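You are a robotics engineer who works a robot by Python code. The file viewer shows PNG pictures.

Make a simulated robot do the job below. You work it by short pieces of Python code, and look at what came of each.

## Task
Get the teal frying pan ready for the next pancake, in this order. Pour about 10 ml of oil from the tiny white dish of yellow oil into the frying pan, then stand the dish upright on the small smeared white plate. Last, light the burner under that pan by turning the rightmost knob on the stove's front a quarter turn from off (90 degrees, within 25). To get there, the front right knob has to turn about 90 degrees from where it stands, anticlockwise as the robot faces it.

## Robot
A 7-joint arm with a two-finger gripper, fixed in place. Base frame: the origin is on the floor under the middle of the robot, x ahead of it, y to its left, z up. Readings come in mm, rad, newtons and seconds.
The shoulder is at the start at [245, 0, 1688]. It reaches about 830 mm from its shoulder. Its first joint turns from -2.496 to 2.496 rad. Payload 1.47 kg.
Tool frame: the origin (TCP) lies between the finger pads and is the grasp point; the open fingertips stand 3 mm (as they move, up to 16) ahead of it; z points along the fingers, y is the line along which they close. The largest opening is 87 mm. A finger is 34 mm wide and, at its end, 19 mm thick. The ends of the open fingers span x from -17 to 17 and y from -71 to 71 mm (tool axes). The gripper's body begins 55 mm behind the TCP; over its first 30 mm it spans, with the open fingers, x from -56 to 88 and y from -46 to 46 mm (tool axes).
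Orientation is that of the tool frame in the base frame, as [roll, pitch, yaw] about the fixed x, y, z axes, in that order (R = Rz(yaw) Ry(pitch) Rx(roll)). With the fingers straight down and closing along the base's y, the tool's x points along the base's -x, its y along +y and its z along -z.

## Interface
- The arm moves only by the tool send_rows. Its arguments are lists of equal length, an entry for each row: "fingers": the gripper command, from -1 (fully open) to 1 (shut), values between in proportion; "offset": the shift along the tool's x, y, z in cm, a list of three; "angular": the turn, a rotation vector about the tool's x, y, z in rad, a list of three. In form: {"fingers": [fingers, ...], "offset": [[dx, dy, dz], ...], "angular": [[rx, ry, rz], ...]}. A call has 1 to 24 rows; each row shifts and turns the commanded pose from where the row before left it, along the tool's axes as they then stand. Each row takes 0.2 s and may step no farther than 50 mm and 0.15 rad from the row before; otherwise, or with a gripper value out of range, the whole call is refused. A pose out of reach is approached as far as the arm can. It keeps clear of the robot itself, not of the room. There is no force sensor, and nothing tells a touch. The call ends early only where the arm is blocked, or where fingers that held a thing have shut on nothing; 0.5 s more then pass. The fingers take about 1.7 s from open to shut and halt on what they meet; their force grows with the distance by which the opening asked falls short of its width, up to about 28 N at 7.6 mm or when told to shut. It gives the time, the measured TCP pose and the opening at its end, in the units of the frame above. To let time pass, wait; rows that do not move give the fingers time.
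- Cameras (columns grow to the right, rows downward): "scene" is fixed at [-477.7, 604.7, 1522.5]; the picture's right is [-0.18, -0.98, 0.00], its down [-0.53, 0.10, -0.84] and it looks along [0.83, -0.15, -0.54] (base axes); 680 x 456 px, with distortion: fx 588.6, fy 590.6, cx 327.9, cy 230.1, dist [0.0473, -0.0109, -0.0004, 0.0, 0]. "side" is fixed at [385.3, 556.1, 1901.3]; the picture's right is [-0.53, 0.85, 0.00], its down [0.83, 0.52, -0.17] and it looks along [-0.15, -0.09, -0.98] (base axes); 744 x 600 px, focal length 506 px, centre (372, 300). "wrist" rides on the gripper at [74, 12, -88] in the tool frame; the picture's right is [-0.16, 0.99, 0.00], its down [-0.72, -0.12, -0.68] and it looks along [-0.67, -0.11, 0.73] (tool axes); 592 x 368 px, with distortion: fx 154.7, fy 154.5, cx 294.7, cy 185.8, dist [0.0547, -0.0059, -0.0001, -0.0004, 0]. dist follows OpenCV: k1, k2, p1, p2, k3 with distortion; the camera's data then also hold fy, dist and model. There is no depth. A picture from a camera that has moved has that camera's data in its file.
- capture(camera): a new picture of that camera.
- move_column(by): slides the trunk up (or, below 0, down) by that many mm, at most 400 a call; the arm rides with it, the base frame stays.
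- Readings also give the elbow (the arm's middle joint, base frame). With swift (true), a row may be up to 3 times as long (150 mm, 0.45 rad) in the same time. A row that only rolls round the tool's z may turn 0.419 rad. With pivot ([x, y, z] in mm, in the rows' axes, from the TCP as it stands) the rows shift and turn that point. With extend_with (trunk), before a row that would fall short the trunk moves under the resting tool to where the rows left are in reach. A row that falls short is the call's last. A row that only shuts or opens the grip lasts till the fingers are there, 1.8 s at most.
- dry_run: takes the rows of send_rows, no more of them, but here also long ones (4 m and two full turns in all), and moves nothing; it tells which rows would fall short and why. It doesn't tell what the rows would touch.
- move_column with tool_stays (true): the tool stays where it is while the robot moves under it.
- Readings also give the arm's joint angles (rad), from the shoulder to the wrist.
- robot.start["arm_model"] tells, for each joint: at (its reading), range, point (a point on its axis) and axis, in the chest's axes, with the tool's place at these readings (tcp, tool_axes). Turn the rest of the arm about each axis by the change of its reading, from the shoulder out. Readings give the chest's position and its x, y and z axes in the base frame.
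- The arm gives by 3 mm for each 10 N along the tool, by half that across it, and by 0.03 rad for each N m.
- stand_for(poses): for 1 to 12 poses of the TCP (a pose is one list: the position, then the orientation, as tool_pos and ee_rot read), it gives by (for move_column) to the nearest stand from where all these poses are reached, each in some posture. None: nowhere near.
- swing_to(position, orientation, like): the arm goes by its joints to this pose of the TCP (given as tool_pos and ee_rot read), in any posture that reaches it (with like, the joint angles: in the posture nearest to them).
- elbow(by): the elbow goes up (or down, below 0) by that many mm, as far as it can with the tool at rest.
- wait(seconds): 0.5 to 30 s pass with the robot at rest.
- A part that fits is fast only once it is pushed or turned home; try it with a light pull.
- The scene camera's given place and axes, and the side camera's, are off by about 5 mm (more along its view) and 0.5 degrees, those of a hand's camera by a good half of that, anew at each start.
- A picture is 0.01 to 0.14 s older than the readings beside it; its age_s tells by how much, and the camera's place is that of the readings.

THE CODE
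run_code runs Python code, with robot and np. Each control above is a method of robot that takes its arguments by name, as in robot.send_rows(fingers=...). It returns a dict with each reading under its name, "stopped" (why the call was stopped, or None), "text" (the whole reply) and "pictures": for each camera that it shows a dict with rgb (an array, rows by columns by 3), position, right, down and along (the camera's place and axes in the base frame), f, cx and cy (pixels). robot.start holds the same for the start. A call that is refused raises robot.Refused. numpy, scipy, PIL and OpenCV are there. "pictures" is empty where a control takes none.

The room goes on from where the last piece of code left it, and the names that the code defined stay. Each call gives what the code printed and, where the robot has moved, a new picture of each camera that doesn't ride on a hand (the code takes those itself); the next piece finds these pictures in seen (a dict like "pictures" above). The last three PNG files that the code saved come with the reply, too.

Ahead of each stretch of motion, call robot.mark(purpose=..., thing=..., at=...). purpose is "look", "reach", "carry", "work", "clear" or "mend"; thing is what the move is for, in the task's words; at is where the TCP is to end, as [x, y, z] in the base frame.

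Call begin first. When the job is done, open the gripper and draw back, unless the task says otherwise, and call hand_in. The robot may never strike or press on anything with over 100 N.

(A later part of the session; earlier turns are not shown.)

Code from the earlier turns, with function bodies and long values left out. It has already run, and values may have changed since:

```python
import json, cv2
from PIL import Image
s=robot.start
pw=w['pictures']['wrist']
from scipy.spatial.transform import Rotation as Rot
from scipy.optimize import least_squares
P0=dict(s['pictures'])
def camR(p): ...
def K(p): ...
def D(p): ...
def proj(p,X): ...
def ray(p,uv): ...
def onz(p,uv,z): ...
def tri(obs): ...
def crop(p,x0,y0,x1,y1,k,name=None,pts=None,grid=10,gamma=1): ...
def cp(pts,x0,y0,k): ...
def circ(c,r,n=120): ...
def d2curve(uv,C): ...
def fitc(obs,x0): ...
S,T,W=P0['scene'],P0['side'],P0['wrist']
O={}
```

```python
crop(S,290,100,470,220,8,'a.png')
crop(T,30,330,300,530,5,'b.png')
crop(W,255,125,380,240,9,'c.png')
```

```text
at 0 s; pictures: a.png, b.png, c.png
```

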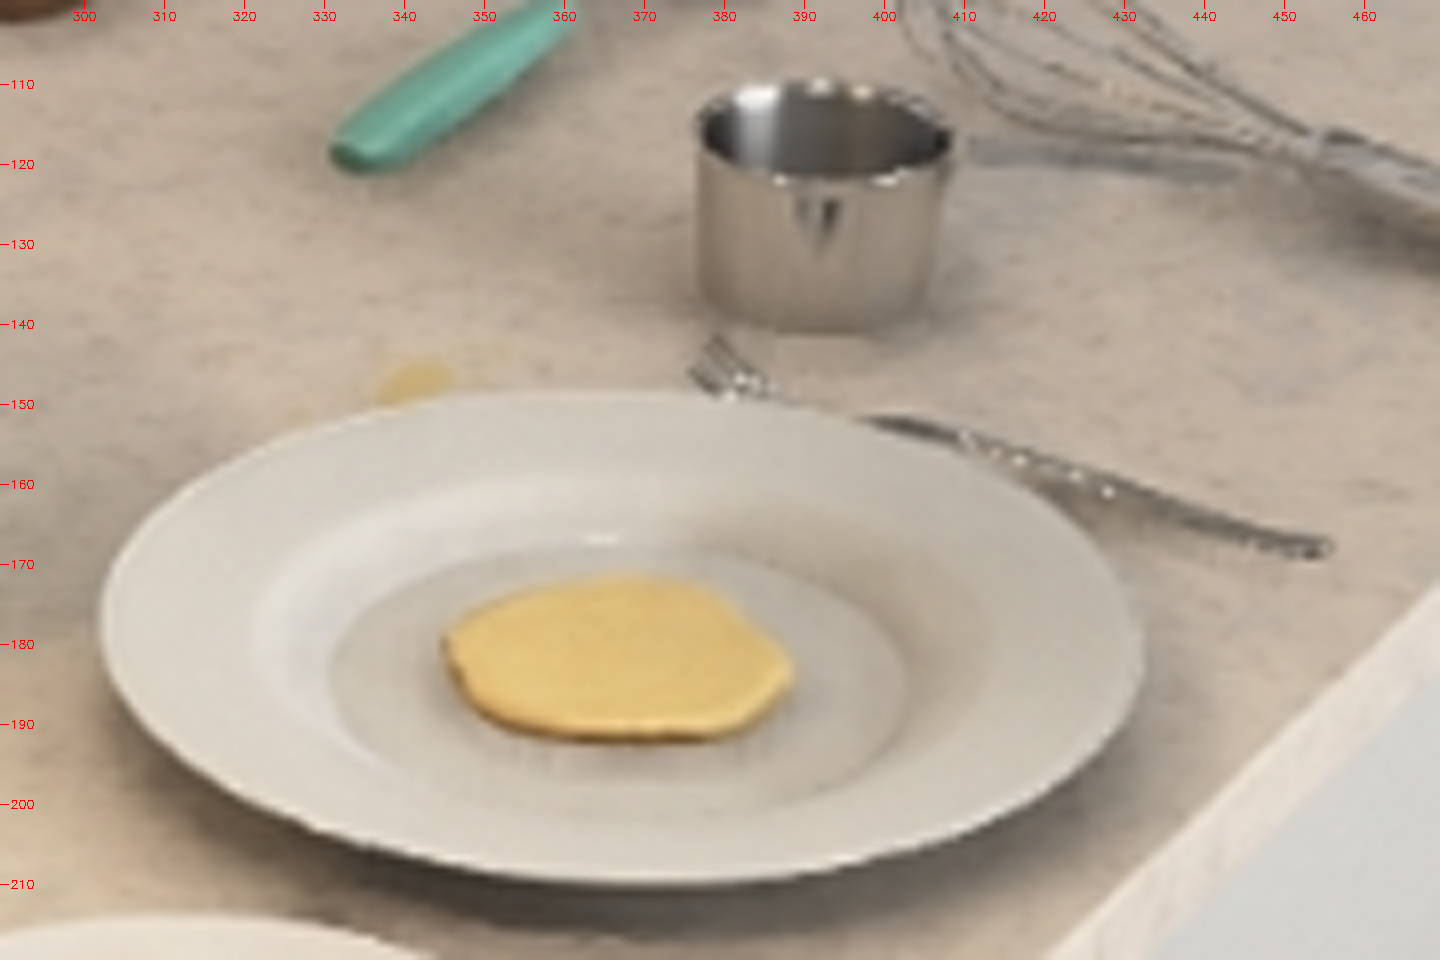

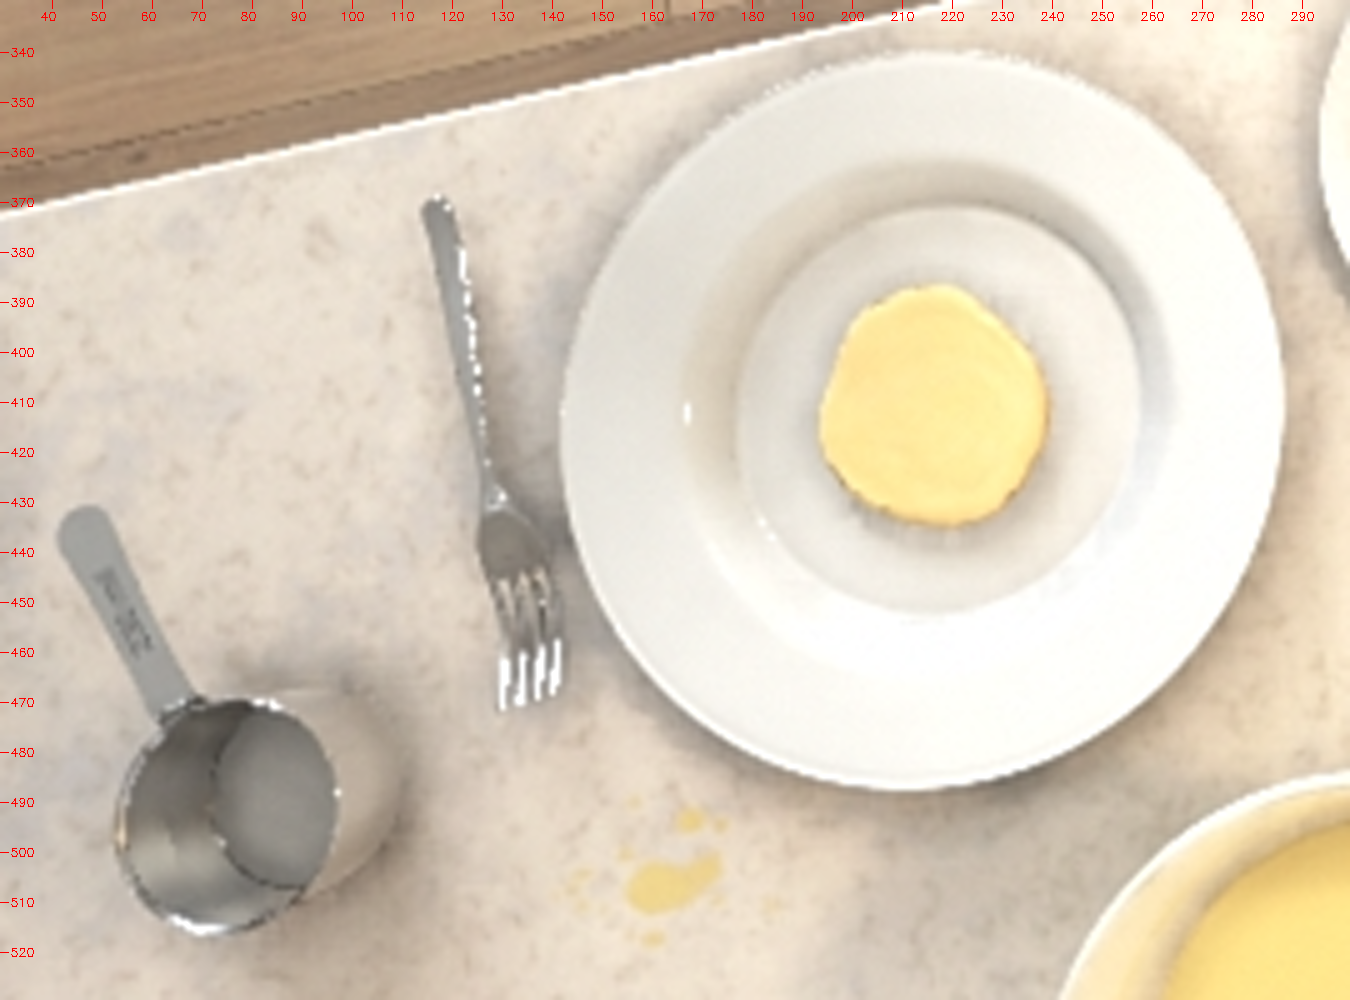

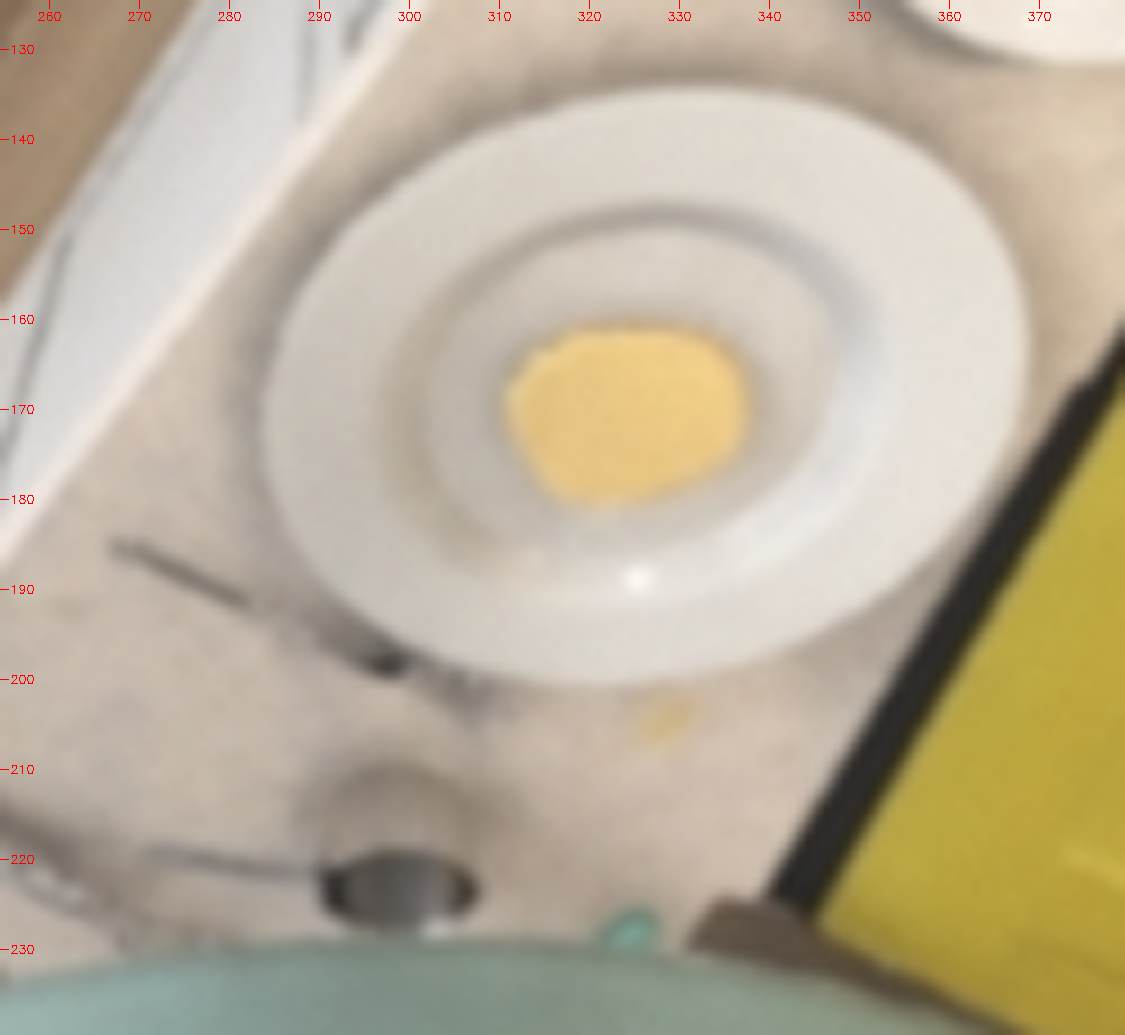

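```python
S['nm']='scene';T['nm']='side';W['nm']='wrist'
O['plate']=[(S,cp([(87,430),(115,325),(200,232),(330,160),(480,112),(680,90),(850,105),(1000,150),(1130,220),(1215,320),(1240,410),(1215,505),(1120,610),(980,680),(820,730),(650,747),(480,732),(330,690),(200,620),(115,525)],245,205,10)),
(T,cp([(62,790),(90,650),(170,528),(290,450),(430,424),(570,452),(690,540),(765,650),(795,790),(765,935),(690,1050),(570,1135),(430,1163),(290,1137),(170,1058),(90,935)],285,245,7)),
(W,cp([(168,790),(190,620),(260,470),(370,345),(500,235),(640,165),(800,133),(920,170),(1000,265),(1028,400),(1000,580),(920,730),(800,875),(660,980),(520,1040),(400,1056),(280,1025),(195,930)],325,0,8))]
O['big']=[(S,cp([(100,615),(150,510),(270,440),(420,400),(600,388),(800,405),(1050,500),(1145,650),(1090,745),(960,825),(800,870),(640,885),(450,865),(280,810),(150,720)],290,100,8)),
(T,cp([(560,430),(600,260),(700,138),(820,70),(950,50),(1100,95),(1220,205),(1285,400),(1245,570),(1140,705),(1020,772),(900,792),(740,748),(610,615)],30,330,5)),
(W,cp([(262,420),(295,290),(390,190),(530,115),(700,83),(860,115),(980,205),(1030,350),(990,490),(880,600),(740,665),(590,686),(440,662),(310,565)],255,125,9))]
PT={}
def c1(pt,x0,y0,k): return cp([pt],x0,y0,k)[0]
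PT['d1']=[(S,c1((783,607),245,205,10)),(T,c1((484,620),285,245,7)),(W,c1((526,476),325,0,8))]
PT['d2']=[(S,c1((948,588),245,205,10)),(T,c1((404,558),285,245,7)),(W,c1((416,490),325,0,8))]
PT['d3']=[(S,c1((395,628),245,205,10)),(T,c1((680,752),285,245,7)),(W,c1((822,425),325,0,8))]
PT['d4']=[(S,c1((233,500),245,205,10)),(T,c1((672,922),285,245,7)),(W,c1((852,600),325,0,8))]
PT['d5']=[(S,c1((503,475),245,205,10)),(T,c1((508,846),285,245,7)),(W,c1((638,665),325,0,8))]
PT['spot']=[(S,c1((415,380),290,100,8)),(T,c1((665,885),30,330,5)),(W,c1((667,722),255,125,9))]
PT['cup']=[(S,c1((825,132),290,100,8)),(T,c1((228,816),30,330,5)),(W,c1((398,890),255,125,9))]
PT['fork']=[(S,c1((1333,548),290,100,8)),(T,c1((436,196),30,330,5)),(W,c1((108,543),255,125,9))]
PT['riv1']=[(S,c1((466,244),90,240,7)),(T,c1((526,1016),425,255,8))]
PT['riv2']=[(S,c1((669,190),90,240,7)),(T,c1((345,955),425,255,8))]
# counter front top edge
LN={'edge':[(T,np.r_[cp([(0,493),(400,404),(805,314)],285,245,7),cp([(0,212),(450,111),(930,2)],30,330,5)]),
 (S,np.r_[cp([(1030,848),(1345,543)],245,205,10),cp([(1048,955),(1436,585)],290,100,8)])]}
def adj(p,d):
    q=dict(p);R=camR(p);q['position']=p['position']+d[:3]@R
    R2=Rot.from_rotvec(d[3:]).as_matrix()@R;q['right'],q['down'],q['along']=R2;return q
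names=['scene','side','wrist']
def bundle(extra=None,verbose=True):
    ck=list(O);pk=list(PT)
    x0=np.concatenate([np.zeros(18)]+[fitc(O[k],np.r_[tri([(p,uv.mean(0)) for p,uv in O[k]])[0],60])[0] for k in ck]+[tri(PT[k])[0] for k in pk]+[[np.pi/4,490,930]])
    def f(x,rep=False):
        cam={n:x[6*i:6*i+6] for i,n in enumerate(names)};r=[];i=18;out={}
        for n in names:
            sc=.6 if n=='wrist' else 1
            r.append(cam[n]/(sc*np.array([3.5,3.5,6,.006,.006,.006])))
        for k in ck:
            c=x[i:i+4];i+=4;out[k]=c
            for p,uv in O[k]:
                e=d2curve(uv,proj(adj(p,cam[p['nm']]),circ(c[:3],c[3])));r.append(e/p.get('sg',.5))
                if rep: print(k,p['nm'],np.round(c,1),np.round(np.sqrt(np.mean(e**2)),2))
        for k in pk:
            c=x[i:i+3];i+=3;out[k]=c;es=[]
            for p,uv in PT[k]:
                e=proj(adj(p,cam[p['nm']]),c)[0]-uv;r.append(e/p.get('sg',.5));es.append(np.round(e,1))
            if rep: print(k,np.round(c,1),es)
        a,dd,z=x[i:i+3];out['edge']=x[i:i+3];n=np.array([np.cos(a),np.sin(a),0]);t=np.array([-n[1],n[0],0])
        for p,uv in LN['edge']:
            X=onz(adj(p,cam[p['nm']]),uv,z);r.append((X@n-dd)/2.)
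        if extra: r.append(extra(cam,out))
        if rep: print('edge',out['edge'],{n:np.round(cam[n],4) for n in cam});return cam,out
        return np.concatenate(r)
    r=least_squares(f,x0,loss='soft_l1',f_scale=2,x_scale='jac');return f(r.x,True)
CAM,G=bundle()
crop(S,395,0,525,80,10,'a.png');crop(T,140,130,290,280,7,'b.png');crop(W,160,130,450,310,5,'c.png')
```

```text
rim scene [455.9 670.1 943.   43.1] 0.24
rim side [455.9 670.1 943.   43.1] 0.24
rim wrist [455.9 670.1 943.   43.1] 1.73
oil scene [456.2 671.  930.5  34.9] 0.13
oil side [456.2 671.  930.5  34.9] 0.09
oil wrist [456.2 671.  930.5  34.9] 0.23
pan scene [172.5 685.1 997.1 110.5] 0.34
pan side [172.5 685.1 997.1 110.5] 0.31
plate scene [363.4 480.2 935.1 100.1] 0.29
plate side [363.4 480.2 935.1 100.1] 0.29
plate wrist [363.4 480.2 935.1 100.1] 0.88
big scene [579.3 328.  941.  134.8] 0.4
big side [579.3 328.  941.  134.8] 0.6
big wrist [579.3 328.  941.  134.8] 0.31
d1 [315.8 467.4 921.5] [array([-0.1, -0. ]), array([-0.1,  0.1]), array([-0. , -0.1])]
d2 [313.1 439.6 923.9] [array([-0.1, -0.1]), array([-0.,  0.]), array([-0.2, -0.1])]
d3 [318.3 533.3 924.2] [array([-0.1, -0.2]), array([-0.1,  0.2]), array([-0.2, -0.4])]
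d4 [358.1 556.3 925. ] [array([ 0.1, -0. ]), array([ 0.2, -0. ]), array([-0.1,  0.1])]
d5 [363.9 508.3 920.6] [array([ 0.2, -0.2]), array([0.9, 0.1]), array([-0.4,  0.1])]
spot [775.4 341.  915.7] [array([0.3, 0.1]), array([0.3, 0.1]), array([-0.2,  0.6])]
cup [819.3 206.9 965.7] [array([0.1, 0.2]), array([0.1, 0. ]), array([-0. ,  0.5])]
fork [616.8 116.7 920.4] [array([-0.2,  0.1]), array([-0.2, -0.2]), array([ 0.2, -0. ])]
riv1 [262.3 729.4 978. ] [array([0.3, 0. ]), array([0.3, 0.2])]
riv2 [272.5 687.4 979.3] [array([0.2, 0. ]), array([0.2, 0.1])]
edge [7.84778032e-01 4.87771174e+02 9.17424774e+02] {'scene': array([-1.6769e+00,  8.3690e-01,  4.0187e+00,  8.5000e-03, -1.0000e-03,
        4.1000e-03]), 'side': array([ 5.0250e-01, -8.0020e-01, -2.3756e+00,  2.4000e-03,  2.7000e-03,
        3.0000e-04]), 'wrist': array([-0.5693,  0.1543, -0.2752,  0.0019,  0.0044,  0.0051])}
at 0 s; pictures: a.png, b.png, c.png
```

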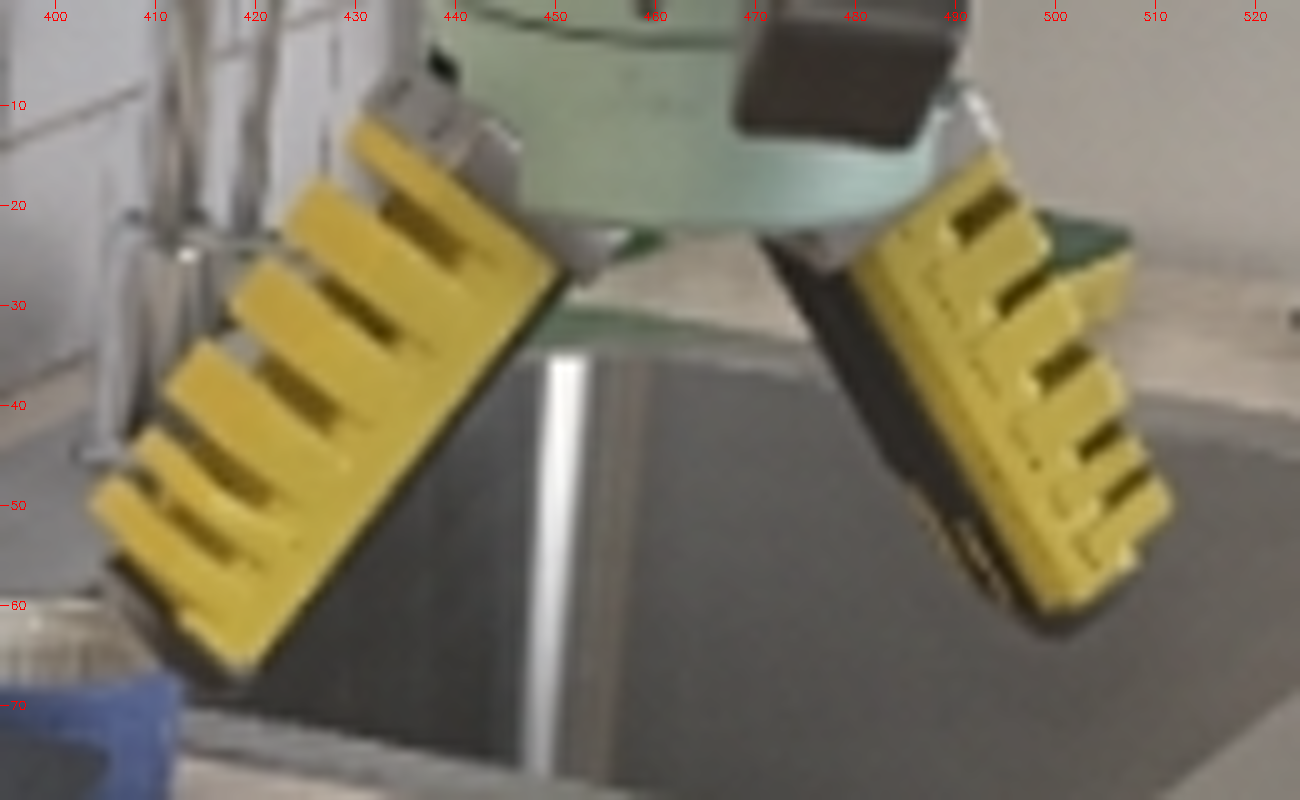

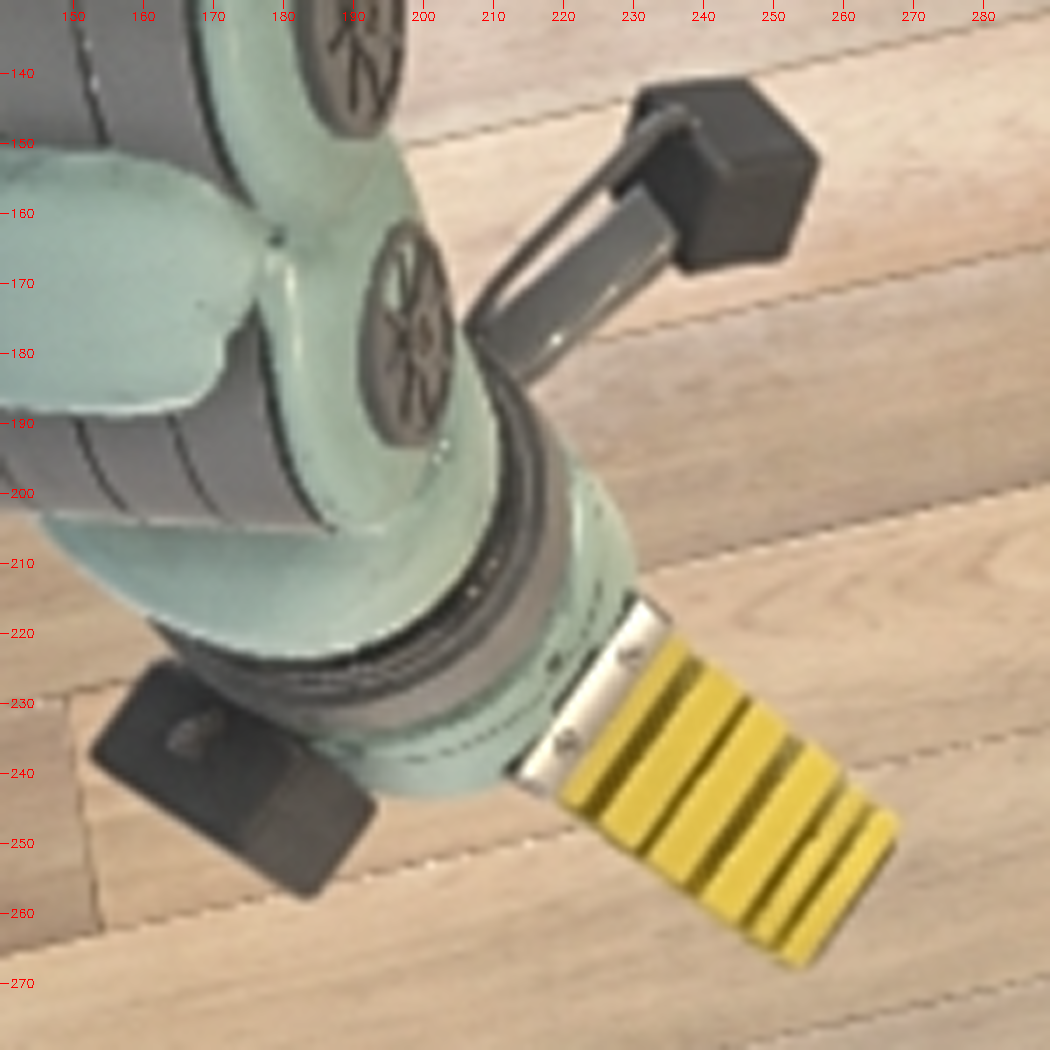

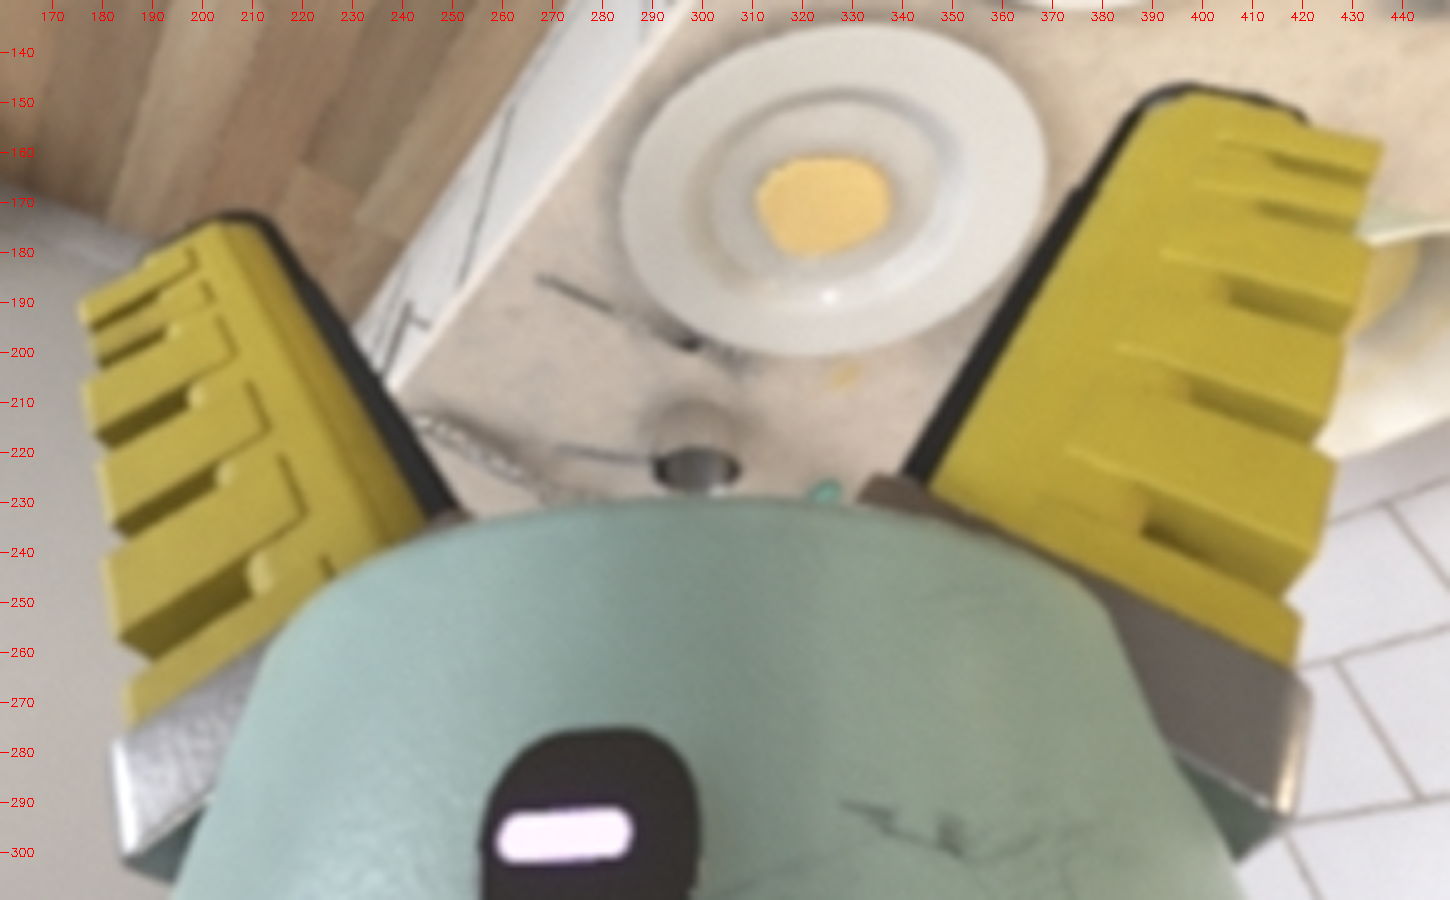

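```python
Sa,Ta,Wa=adj(S,CAM['scene']),adj(T,CAM['side']),adj(W,CAM['wrist'])
AM=s['arm_model']
def fk(q,chest=np.array([0.1,0.5,1601.9]),full=False):
    R=np.eye(3);t=np.zeros(3);pts=[]
    for i in range(7):
        a=np.array(AM['axis'][i]);p=np.array(AM['point'][i]);pts.append(R@p+t+chest)
        Ri=Rot.from_rotvec(a*(q[i]-AM['at'][i])).as_matrix();t=R@(p-Ri@p)+t;R=R@Ri
    pos=R@np.array(AM['tcp'])+t+chest;Rt=R@np.array(AM['tool_axes']).T
    return (pos,Rt,np.array(pts)) if full else (pos,Rt)
print(fk(np.zeros(7),full=True)); print(fk([0,.5236,0,0,0,0,0],full=True));print(fk([0,-.41,0,0,0,0,0],full=True))
def rpy(R): return Rot.from_matrix(R).as_euler('xyz')
def Rm(e): return Rot.from_euler('xyz',e).as_matrix()
def pose(p,R): return [float(v) for v in np.r_[p,rpy(R)]]
dc=G['rim'][:3]
def pinch(az,lean,sgn=1,depth=10):
    u=np.array([np.cos(az),np.sin(az),0]) # centre -> grip
    z=-np.sin(lean)*u+np.array([0,0,-np.cos(lean)])
    y=sgn*(-np.cos(lean)*u+np.array([0,0,np.sin(lean)]))
    R=np.c_[np.cross(y,z),y,z]
    return dc+40*u+z*(depth-15),R
for az in [-150,-107,-60,-17,160]:
    for lean in [0,23,40,60,80]:
        p,R=pinch(np.radians(az),np.radians(lean))
        r=robot.stand_for(poses=[pose(p,R)]);print(az,lean,r['text'])
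```

```text
(array([299.70613198,  27.41906853, 999.99084442]), array([[-1.00000023e+00, -1.45408360e-04, -1.58965771e-04],
       [-1.45439360e-04,  1.00000025e+00,  6.90724482e-05],
       [ 1.59095760e-04,  6.91655798e-05, -1.00000001e+00]]), array([[2.45100000e+02, 5.00000000e-01, 1.68690000e+03],
       [2.61291973e+02, 4.98179355e-01, 1.50950000e+03],
       [2.61376194e+02, 2.73384414e+01, 1.42395263e+03],
       [3.75568538e+02, 2.74589759e+01, 1.32315752e+03],
       [3.75558488e+02, 2.73805903e+01, 1.27620718e+03],
       [2.99758360e+02, 2.74386542e+01, 1.18239084e+03],
       [2.99737843e+02, 2.74350873e+01, 1.12239084e+03]]))
(array([ 770.79975881,   27.42903811, 1547.92534007]), array([[-1.38266005e-04, -9.03256274e-05,  1.00000001e+00],
       [-1.24279651e-04,  1.00000025e+00,  9.02384424e-05],
       [-1.00000023e+00, -1.24247165e-04, -1.38137189e-04]]), array([[2.45100000e+02, 5.00000000e-01, 1.68690000e+03],
       [2.61291973e+02, 4.98179355e-01, 1.50950000e+03],
       [3.46838778e+02, 2.73402500e+01, 1.50958657e+03],
       [4.47631506e+02, 2.74605009e+01, 1.62378102e+03],
       [4.94581841e+02, 2.73831092e+01, 1.62377194e+03],
       [5.88399766e+02, 2.74447626e+01, 1.54797377e+03],
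       [6.48399763e+02, 2.74424659e+01, 1.54795450e+03]]))
(array([-206.07839221,   27.40836479, 1303.00364427]), array([[-3.34075195e-01,  2.49942414e-06, -9.42546432e-01],
       [-1.31346635e-04,  1.00000026e+00,  4.91290511e-05],
       [ 9.42546682e-01,  1.40217632e-04, -3.34075248e-01]]), array([[ 2.45100000e+02,  5.00000000e-01,  1.68690000e+03],
       [ 2.61291973e+02,  4.98179355e-01,  1.50950000e+03],
       [ 1.80691917e+02,  2.73367339e+01,  1.48082801e+03],
       [ 1.23859145e+02,  2.74536490e+01,  1.33951424e+03],
       [ 7.96054140e+01,  2.73743272e+01,  1.32383173e+03],
       [-3.41501686e+01,  2.74315878e+01,  1.36391707e+03],
       [-9.07066198e+01,  2.74268244e+01,  1.34388290e+03]]))
-150 0 by: None
-150 23 by: None
-150 40 by: None
-150 60 by: None
-150 80 by: None
-107 0 by: None
-107 23 by: None
-107 40 by: None
-107 60 by: -500.0
-107 80 by: -500.0
-60 0 by: None
-60 23 by: None
-60 40 by: None
-60 60 by: None
-60 80 by: None
-17 0 by: None
-17 23 by: None
-17 40 by: None
-17 60 by: None
-17 80 by: None
160 0 by: None
160 23 by: None
160 40 by: None
160 60 by: None
160 80 by: None
at 0 s; pictures: scene, side
```

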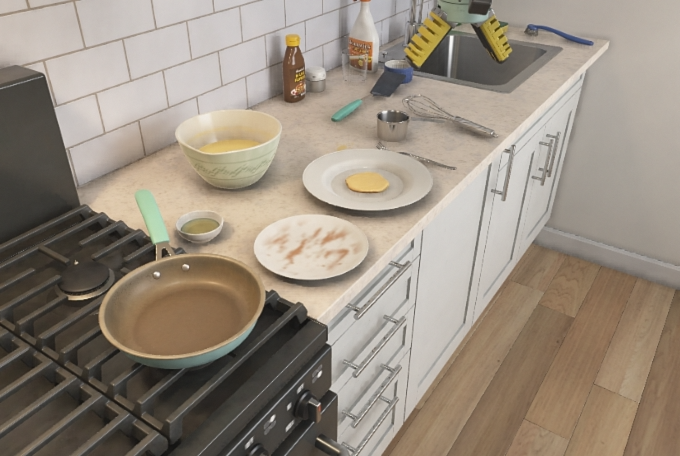

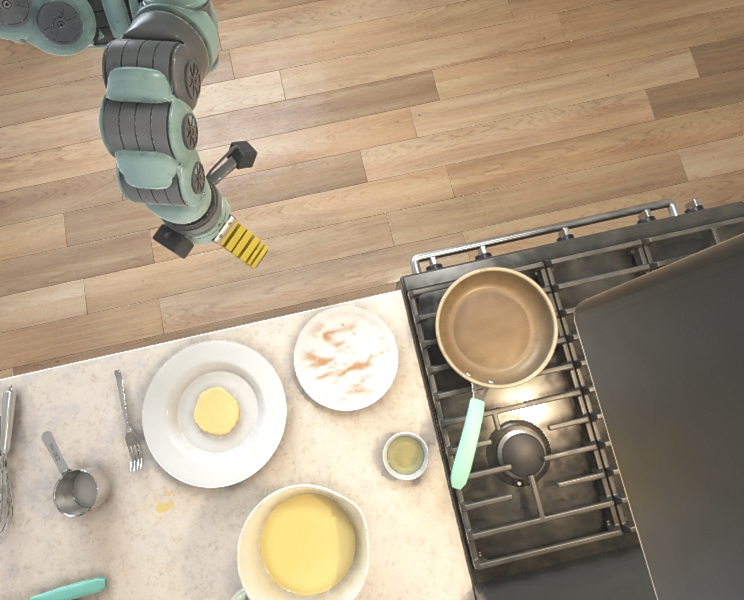

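```python
import time
SH=np.array([245.1,0.5,0])
def can(*ps):
    return robot.stand_for(poses=[pose(p,R) for p,R in ps])['by']
def Rdir(az,lean,roll=0):
    # z points along azimuth az, leaning 'lean' from straight down; roll=0: y horizontal (left), x down/back
    h=np.array([np.cos(az),np.sin(az),0]);z=np.sin(lean)*h+np.array([0,0,-np.cos(lean)]);y=np.array([-h[1],h[0],0])
    return np.c_[np.cross(y,z),y,z]@Rot.from_rotvec([0,0,roll]).as_matrix()
azd=np.arctan2(*(dc-SH)[1::-1]);print(np.degrees(azd),np.linalg.norm((dc-SH)[:2]),np.linalg.norm((G['pan'][:3]-SH)[:2]))
t0=time.time()
for lean in [0,20,30,40,50,60,70,80,90]:
    lo,hi=450,800;b=None
    for i in range(6):
        m=(lo+hi)/2;p=SH+[m*np.cos(azd),m*np.sin(azd),945]
        c=can((p,Rdir(azd,np.radians(lean),np.pi/2)))
        if c is None: hi=m
        else: lo=m;b=c
    print(lean,lo,b,round(time.time()-t0,1))
```

```text
72.52303844342975 701.9899187139408 688.4431815472346
0 510.15625 -400.0 1.4
20 581.25 -400.0 2.4
30 614.0625 -400.0 3.2
40 641.40625 -500.0 3.9
50 668.75 -500.0 4.6
60 690.625 -500.0 5.3
70 701.5625 -600.0 6.0
80 712.5 -600.0 6.7
90 717.96875 -600.0 7.4
at 0 s; pictures: scene, side
```

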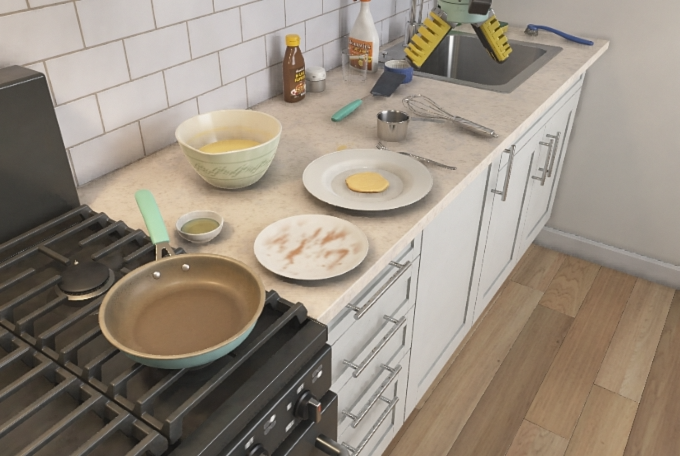

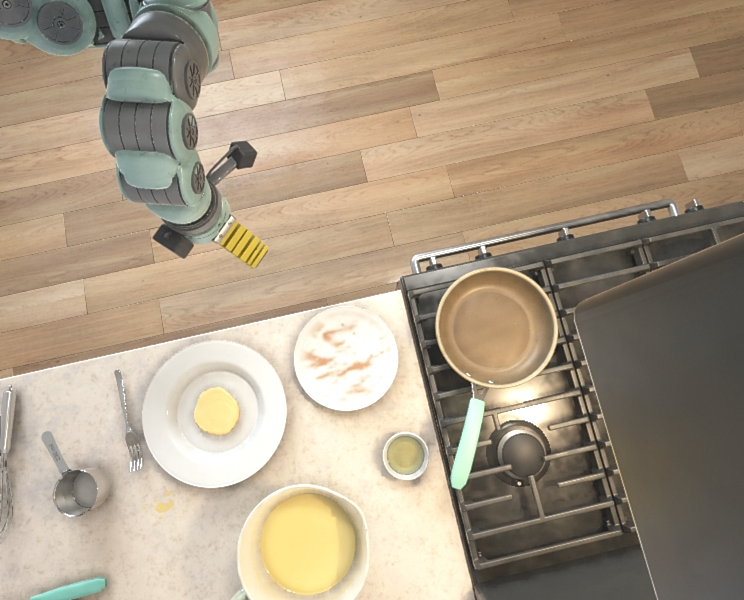

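```python
p0=np.array(s['tool_pos']);R0=Rm(s['ee_rot'])
def onplane(p,uv,n,d):
    r=ray(p,uv);t=(d-p['position']@n)/(r@n);return p['position']+r*t[:,None]
def tplane(p,uv,pos,R,ax,val):
    X=onplane(p,uv,R[:,ax],R[:,ax]@pos+val);return np.round((X-pos)@R,1)
print('wrist right finger',tplane(Wa,cp([(903,470),(1075,192),(1140,97),(1185,83),(1300,110),(1383,145),(1337,462),(1290,665),(1160,105),(928,482)],160,130,5),p0,R0,0,16))
print('wrist left finger',tplane(Wa,cp([(425,520),(250,225),(215,215),(145,258),(78,302),(103,555),(132,725)],160,130,5),p0,R0,0,16))
print('scene +y finger',tplane(Sa,cp([(570,278),(255,675),(230,690),(105,565),(88,497),(360,115)],395,0,10),p0,R0,0,16))
print('scene -y finger',tplane(Sa,cp([(845,270),(1035,615),(1060,637),(1137,570),(1175,510),(995,150)],395,0,10),p0,R0,0,16))
print('side finger tip corners',tplane(Ta,cp([(900,825),(795,970)],140,130,7),p0,R0,1,71))
print('side box',tplane(Ta,cp([(90,752),(225,845),(310,900)],140,130,7),p0,R0,0,-56))
print('handle tip',tri([(Sa,(143,191)),(Ta,(458,487.5)),(Wa,(562,117))]))
print('handle root',tri([(Sa,(161,241)),(Ta,(478,399.5))]))
print('bowl',fitc([(Sa,np.array([(175.5,133),(190,118),(228,109.5),(265,112),(282,128),(265,146),(228,153),(195,150)])),(Ta,np.array([(238,555),(255,505),(305,485),(350,499),(368,550),(355,592)]))],[700,600,1030,100]))
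print('knob fin top front',tri([(Sa,c1((712,680),230,320,8)),(Ta,c1((1036,88),285,245,7))]))
print('knob fin top back',tri([(Sa,c1((642,636),230,320,8)),(Ta,c1((1045,134),285,245,7))]))
print('stove corner',tri([(Sa,c1((775,55),230,320,8)),(Ta,c1((808,228),285,245,7))]))
for z in [1500,1600,1650]: print('hood',z,onz(Ta,[(577,305),(744,233),(655,599)],z).round())
```

```text
wrist right finger [[ 16.   22.2 -51.2]
 [ 16.   47.5 -17.6]
 [ 16.   60.8  -0.8]
 [ 16.   66.6   0.9]
 [ 16.   74.7  -7.9]
 [ 16.   78.1 -16. ]
 [ 16.   53.4 -53.1]
 [ 16.   42.7 -67.2]
 [ 16.   62.1  -3.1]
 [ 16.   23.9 -52.5]]
wrist left finger [[ 16.  -19.6 -52.2]
 [ 16.  -57.3  -3.5]
 [ 16.  -64.   -0. ]
 [ 16.  -70.1  -8.3]
 [ 16.  -74.8 -16. ]
 [ 16.  -49.6 -52.6]
 [ 16.  -38.5 -67.1]]
scene +y finger [[ 16.   19.7 -52.8]
 [ 16.   59.3  -0.9]
 [ 16.   62.7   1. ]
 [ 16.   82.5 -17.5]
 [ 16.   85.7 -26.9]
 [ 16.   52.  -75.3]]
scene -y finger [[ 16.  -20.  -51.9]
 [ 16.  -56.4  -2.6]
 [ 16.  -60.8   0.8]
 [ 16.  -70.8  -8.2]
 [ 16.  -75.  -16.4]
 [ 16.  -39.1 -66.7]]
side finger tip corners [[ 21.2  71.   -4.4]
 [-12.7  71.   -7.2]]
side box [[ -56.   190.8 -475.6]
 [ -56.   188.6 -453.5]
 [ -56.   192.9 -449.9]]
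handle tip (array([ 449.86481958,  758.611492  , 1017.66411067]), [array([-1.5,  0.5]), array([-2.8, -0.3]), array([ 2.6, -0.7])])
handle root (array([ 304.51867335,  720.33565701, 1008.81442713]), [array([0., 0.]), array([0., 0.])])
bowl (array([ 665.48066542,  598.5168147 , 1026.6532075 ,  106.48856197]), np.float64(1.2839846043656618))
knob fin top front (array([ 83.38061672, 515.48866526, 853.11093073]), [array([-0.7,  0.1]), array([-0.4, -0.3])])
knob fin top back (array([ 94.5892819 , 525.77566531, 853.90012831]), [array([-0.4,  0. ]), array([-0.2, -0.2])])
stove corner (array([171.61259395, 486.15720141, 916.51420941]), [array([ 0.7, -0.1]), array([0.4, 0.3])])
hood 1500 [[ 241.  660. 1500.]
 [ 114.  749. 1500.]
 [ 404.  812. 1500.]]
hood 1600 [[ 277.  635. 1600.]
 [ 181.  701. 1600.]
 [ 399.  749. 1600.]]
hood 1650 [[ 294.  622. 1650.]
 [ 215.  677. 1650.]
 [ 397.  717. 1650.]]
at 0 s; pictures: none, as the robot has not moved
```

```python
def rot(ax,a):
    c,s_=np.cos(a),np.sin(a)
    return np.array([[1,0,0],[0,c,-s_],[0,s_,c]]) if ax==0 else np.array([[c,0,s_],[0,1,0],[-s_,0,c]]) if ax==1 else np.array([[c,-s_,0],[s_,c,0],[0,0,1]])
def fk2(q,L,chest=np.zeros(3)):
    p=chest+np.array([245.,0,85]);R=rot(2,-q[0]);dn=np.array([0,0,-1.]);H=[];ax=[]
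    def grp(p,R,l0,d,n,a,ang):
        h=[]
        for i in range(n):
            p=p+R@dn*(l0 if i==0 else d);h.append(p);R=R@rot(a,ang)
        H.append(np.array(h));ax.append(R[:,a]);return p,R
    p,R=grp(p,R,L[0],L[1],3,1,-q[1])
    p,R=grp(p,R,L[2],L[3],2,0,-q[2])
    p,R=grp(p,R,L[4],L[5],4,1,-q[3])
    p5=p;R=R@rot(2,-q[4]);a5=R@dn
    p,R=grp(p,R,L[6],L[7],3,1,-q[5])
    R=R@rot(2,-q[6]);p=p+R@dn*L[8]
    return p,R@np.diag([-1.,1,-1]),H,(p5,a5)
def f(L):
    p,R,H,(p5,a5)=fk2(AM['at'],L);P=np.array(AM['point'])
    return np.concatenate([H[0].mean(0)-P[1],H[1].mean(0)-P[2],H[2].mean(0)-P[3],H[3].mean(0)-P[5],p-AM['tcp'],np.cross(P[4]-p5,a5)])
r=least_squares(f,np.full(9,50.));LL=r.x;print(LL.round(1),r.fun.round(1));print(fk2(AM['at'],LL)[1].round(3))
print(LL[0]+2*LL[1]+LL[2]+LL[3]+LL[4]+3*LL[5]+LL[6]+2*LL[7]+LL[8])
```

```text
[ 75.4  87.7 -24.1  70.3   4.3  62.2  72.7  51.8 166.2] [ -0.9  -2.6  15.5   2.  -15.    5.4  11.  -58.7 -22.5 -25.8  -0.9  13.9
   8.4  17.6   0.  -11.4   9.6  10.2]
[[-1. -0.  0.]
 [-0.  1.  0.]
 [-0.  0. -1.]]
830.4645323156594
at 0 s; pictures: none, as the robot has not moved
```

```python
AX=np.array(AM['axis']);AX=AX/np.linalg.norm(AX,axis=1)[:,None]
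def f(L):
    p,R,H,(p5,a5)=fk2(AM['at'],L);P=np.array(AM['point'])
    return np.concatenate([np.cross(H[0].mean(0)-P[1],AX[1]),np.cross(H[1].mean(0)-P[2],AX[2]),np.cross(H[2].mean(0)-P[3],AX[3]),np.cross(H[3].mean(0)-P[5],AX[5]),p-AM['tcp'],np.cross(P[4]-p5,a5)])
r=least_squares(f,np.full(9,50.));LL=r.x;print(LL.round(1),r.fun.round(1));print(np.linalg.svd(r.jac)[1].round(3))
print(LL[0]+2*LL[1]+LL[2]+LL[3]+LL[4]+3*LL[5]+LL[6]+2*LL[7]+LL[8])
print(fk2(AM['at'],LL)[2])
print(robot.dry_run(fingers=[-1],offset=[[0,10,0]],angular=[[-.5,0,0]]))
```

```text
[ 74.9  92.4 -32.8  81.7  -6.7  65.3  74.1  46.1 168. ] [  3.7  10.7   2.    5.1  -0.5  -3.3  54.2   0.   26.5  10.9   5.9  20.6
   4.5  21.2   0.  -16.6  14.4  14.6]
[5.36  4.225 2.515 1.315 0.734 0.655 0.415 0.25  0.088]
832.0804635241191
[array([[ 245.        ,    0.        ,   10.11801627],
       [ 248.4959609 ,   10.09578365,  -81.65925255],
       [ 255.44098274,   30.1519113 , -171.58551167]]), array([[ 251.78770667,   19.60182625, -140.77698949],
       [ 215.10174219,   56.48752423, -203.83295622]]), array([[ 220.77457342,   53.68781233, -201.65480007],
       [ 184.79206439,  107.80639921, -207.69055949],
       [ 179.3568595 ,  171.90210725, -196.6365307 ],
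       [ 206.15915926,  226.042919  , -171.93021524]]), array([[ 263.71262769,  257.08647839, -137.11141723],
       [ 303.52166473,  278.56567482, -146.1551492 ],
       [ 329.26198661,  292.46008406, -181.82426215]])]
{'stopped': None, 'text': 'every row is in reach', 'every row is in reach': '', 'pictures': {}}
at 0 s; pictures: scene, side
```

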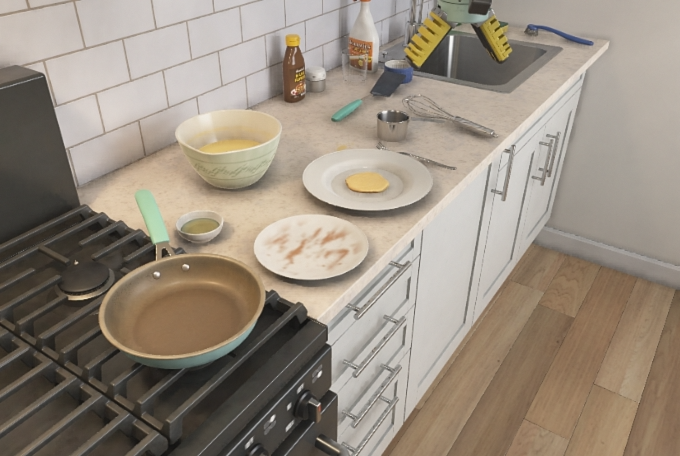

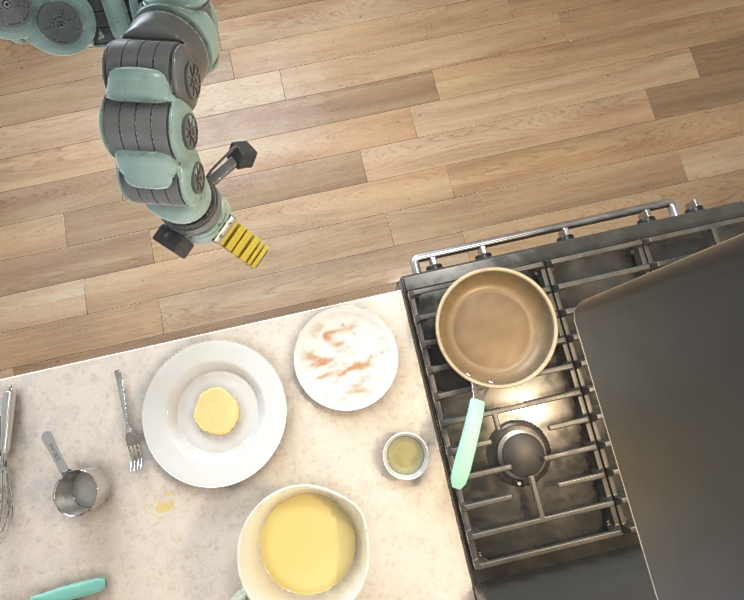

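```python
def f(L):
    p,R,H,(p5,a5)=fk2(AM['at'],L);P=np.array(AM['point'])
    return np.concatenate([H[0][-1]-P[1],H[1][-1]-P[2],H[2][-1]-P[3],H[3][-1]-P[5],p-AM['tcp'],np.cross(P[4]-p5,a5)])
r=least_squares(f,np.full(9,50.));LL=r.x;print(LL.round(1),r.fun.round(1));print(np.linalg.svd(r.jac)[1].round(3))
print(LL[0]+2*LL[1]+LL[2]+LL[3]+LL[4]+3*LL[5]+LL[6]+2*LL[7]+LL[8])
```

```text
[ 85.   47.   46.9  47.   47.   47.   95.2  46.9 182.4] [ 0.   0.   0.  -0.  -0.   0.   0.   0.  -0.1  0.  -0.1 -0.   0.  -0.
  0.  -0.  -0.   0. ]
[6.195 5.39  2.896 1.514 0.974 0.788 0.545 0.411 0.213]
832.2909019969514
at 0 s; pictures: none, as the robot has not moved
```

```python
sil=cp([(228,450),(240,490),(262,545),(300,590),(350,620),(395,645),(440,662),(490,675),(560,680),(630,675),(700,645),(740,615),(790,572),(835,520),(865,460),(885,400)],160,195,14)
rr=ray(Sa,sil);C0=Sa['position']
zs=np.arange(943,908,-2.)
for z in zs:
    X=C0+rr*((z-C0[2])/rr[:,2])[:,None];d=np.linalg.norm(X[:,:2]-dc[:2],axis=1);print(z,d.min().round(1),d.argmin(), d[:8].min().round(1),d[8:].min().round(1))
print('rim s+t',fitc([(Sa,O['rim'][0][1]),(Ta,O['rim'][1][1])],G['rim']))
print('oil s+t',fitc([(Sa,O['oil'][0][1]),(Ta,O['oil'][1][1])],G['oil']))
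ring=cp([(315,480),(345,385),(420,320),(495,305),(580,325),(650,390),(680,485),(655,575),(580,650),(495,668),(400,640),(335,570)],370,420,14)
for z in [917,920,923]:
    X=onz(Ta,ring,z);print(X.mean(0),np.linalg.norm(X-X.mean(0),axis=1).mean())
crop(S,160,195,240,260,14,'a.png',pts=[proj(Sa,circ(dc,43.1)),proj(Sa,circ([dc[0],dc[1],916],25)),proj(Sa,circ([dc[0],dc[1],921],24.5))])
crop(T,370,420,445,490,14,'b.png',gamma=3)
```

```text
943.0 42.5 0 42.5 42.9
941.0 42.0 15 42.3 42.0
939.0 41.4 15 42.3 41.4
937.0 41.1 15 41.9 41.1
935.0 40.1 14 41.6 40.1
933.0 39.1 14 41.7 39.1
931.0 38.3 14 41.0 38.3
929.0 37.6 13 40.4 37.6
927.0 36.2 13 38.7 36.2
925.0 35.0 13 36.9 35.0
923.0 33.2 12 35.3 33.2
921.0 31.4 12 33.7 31.4
919.0 29.8 12 31.7 29.8
917.0 27.7 11 29.5 27.7
915.0 25.6 11 27.2 25.6
913.0 23.6 11 24.7 23.6
911.0 21.5 8 22.3 21.5
909.0 18.6 8 20.0 18.6
rim s+t (array([455.9032352 , 670.28487497, 943.38559688,  42.74568458]), np.float64(0.1366145682678133))
oil s+t (array([456.28718728, 670.96061828, 930.47211582,  34.86949511]), np.float64(0.10207015435314383))
[456.32270327 671.30854022 917.        ] 23.98510391513081
[456.10500369 670.95897244 920.        ] 23.912184508829473
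[455.88730411 670.60940466 923.        ] 23.839265102528145
at 0 s; pictures: a.png, b.png
```

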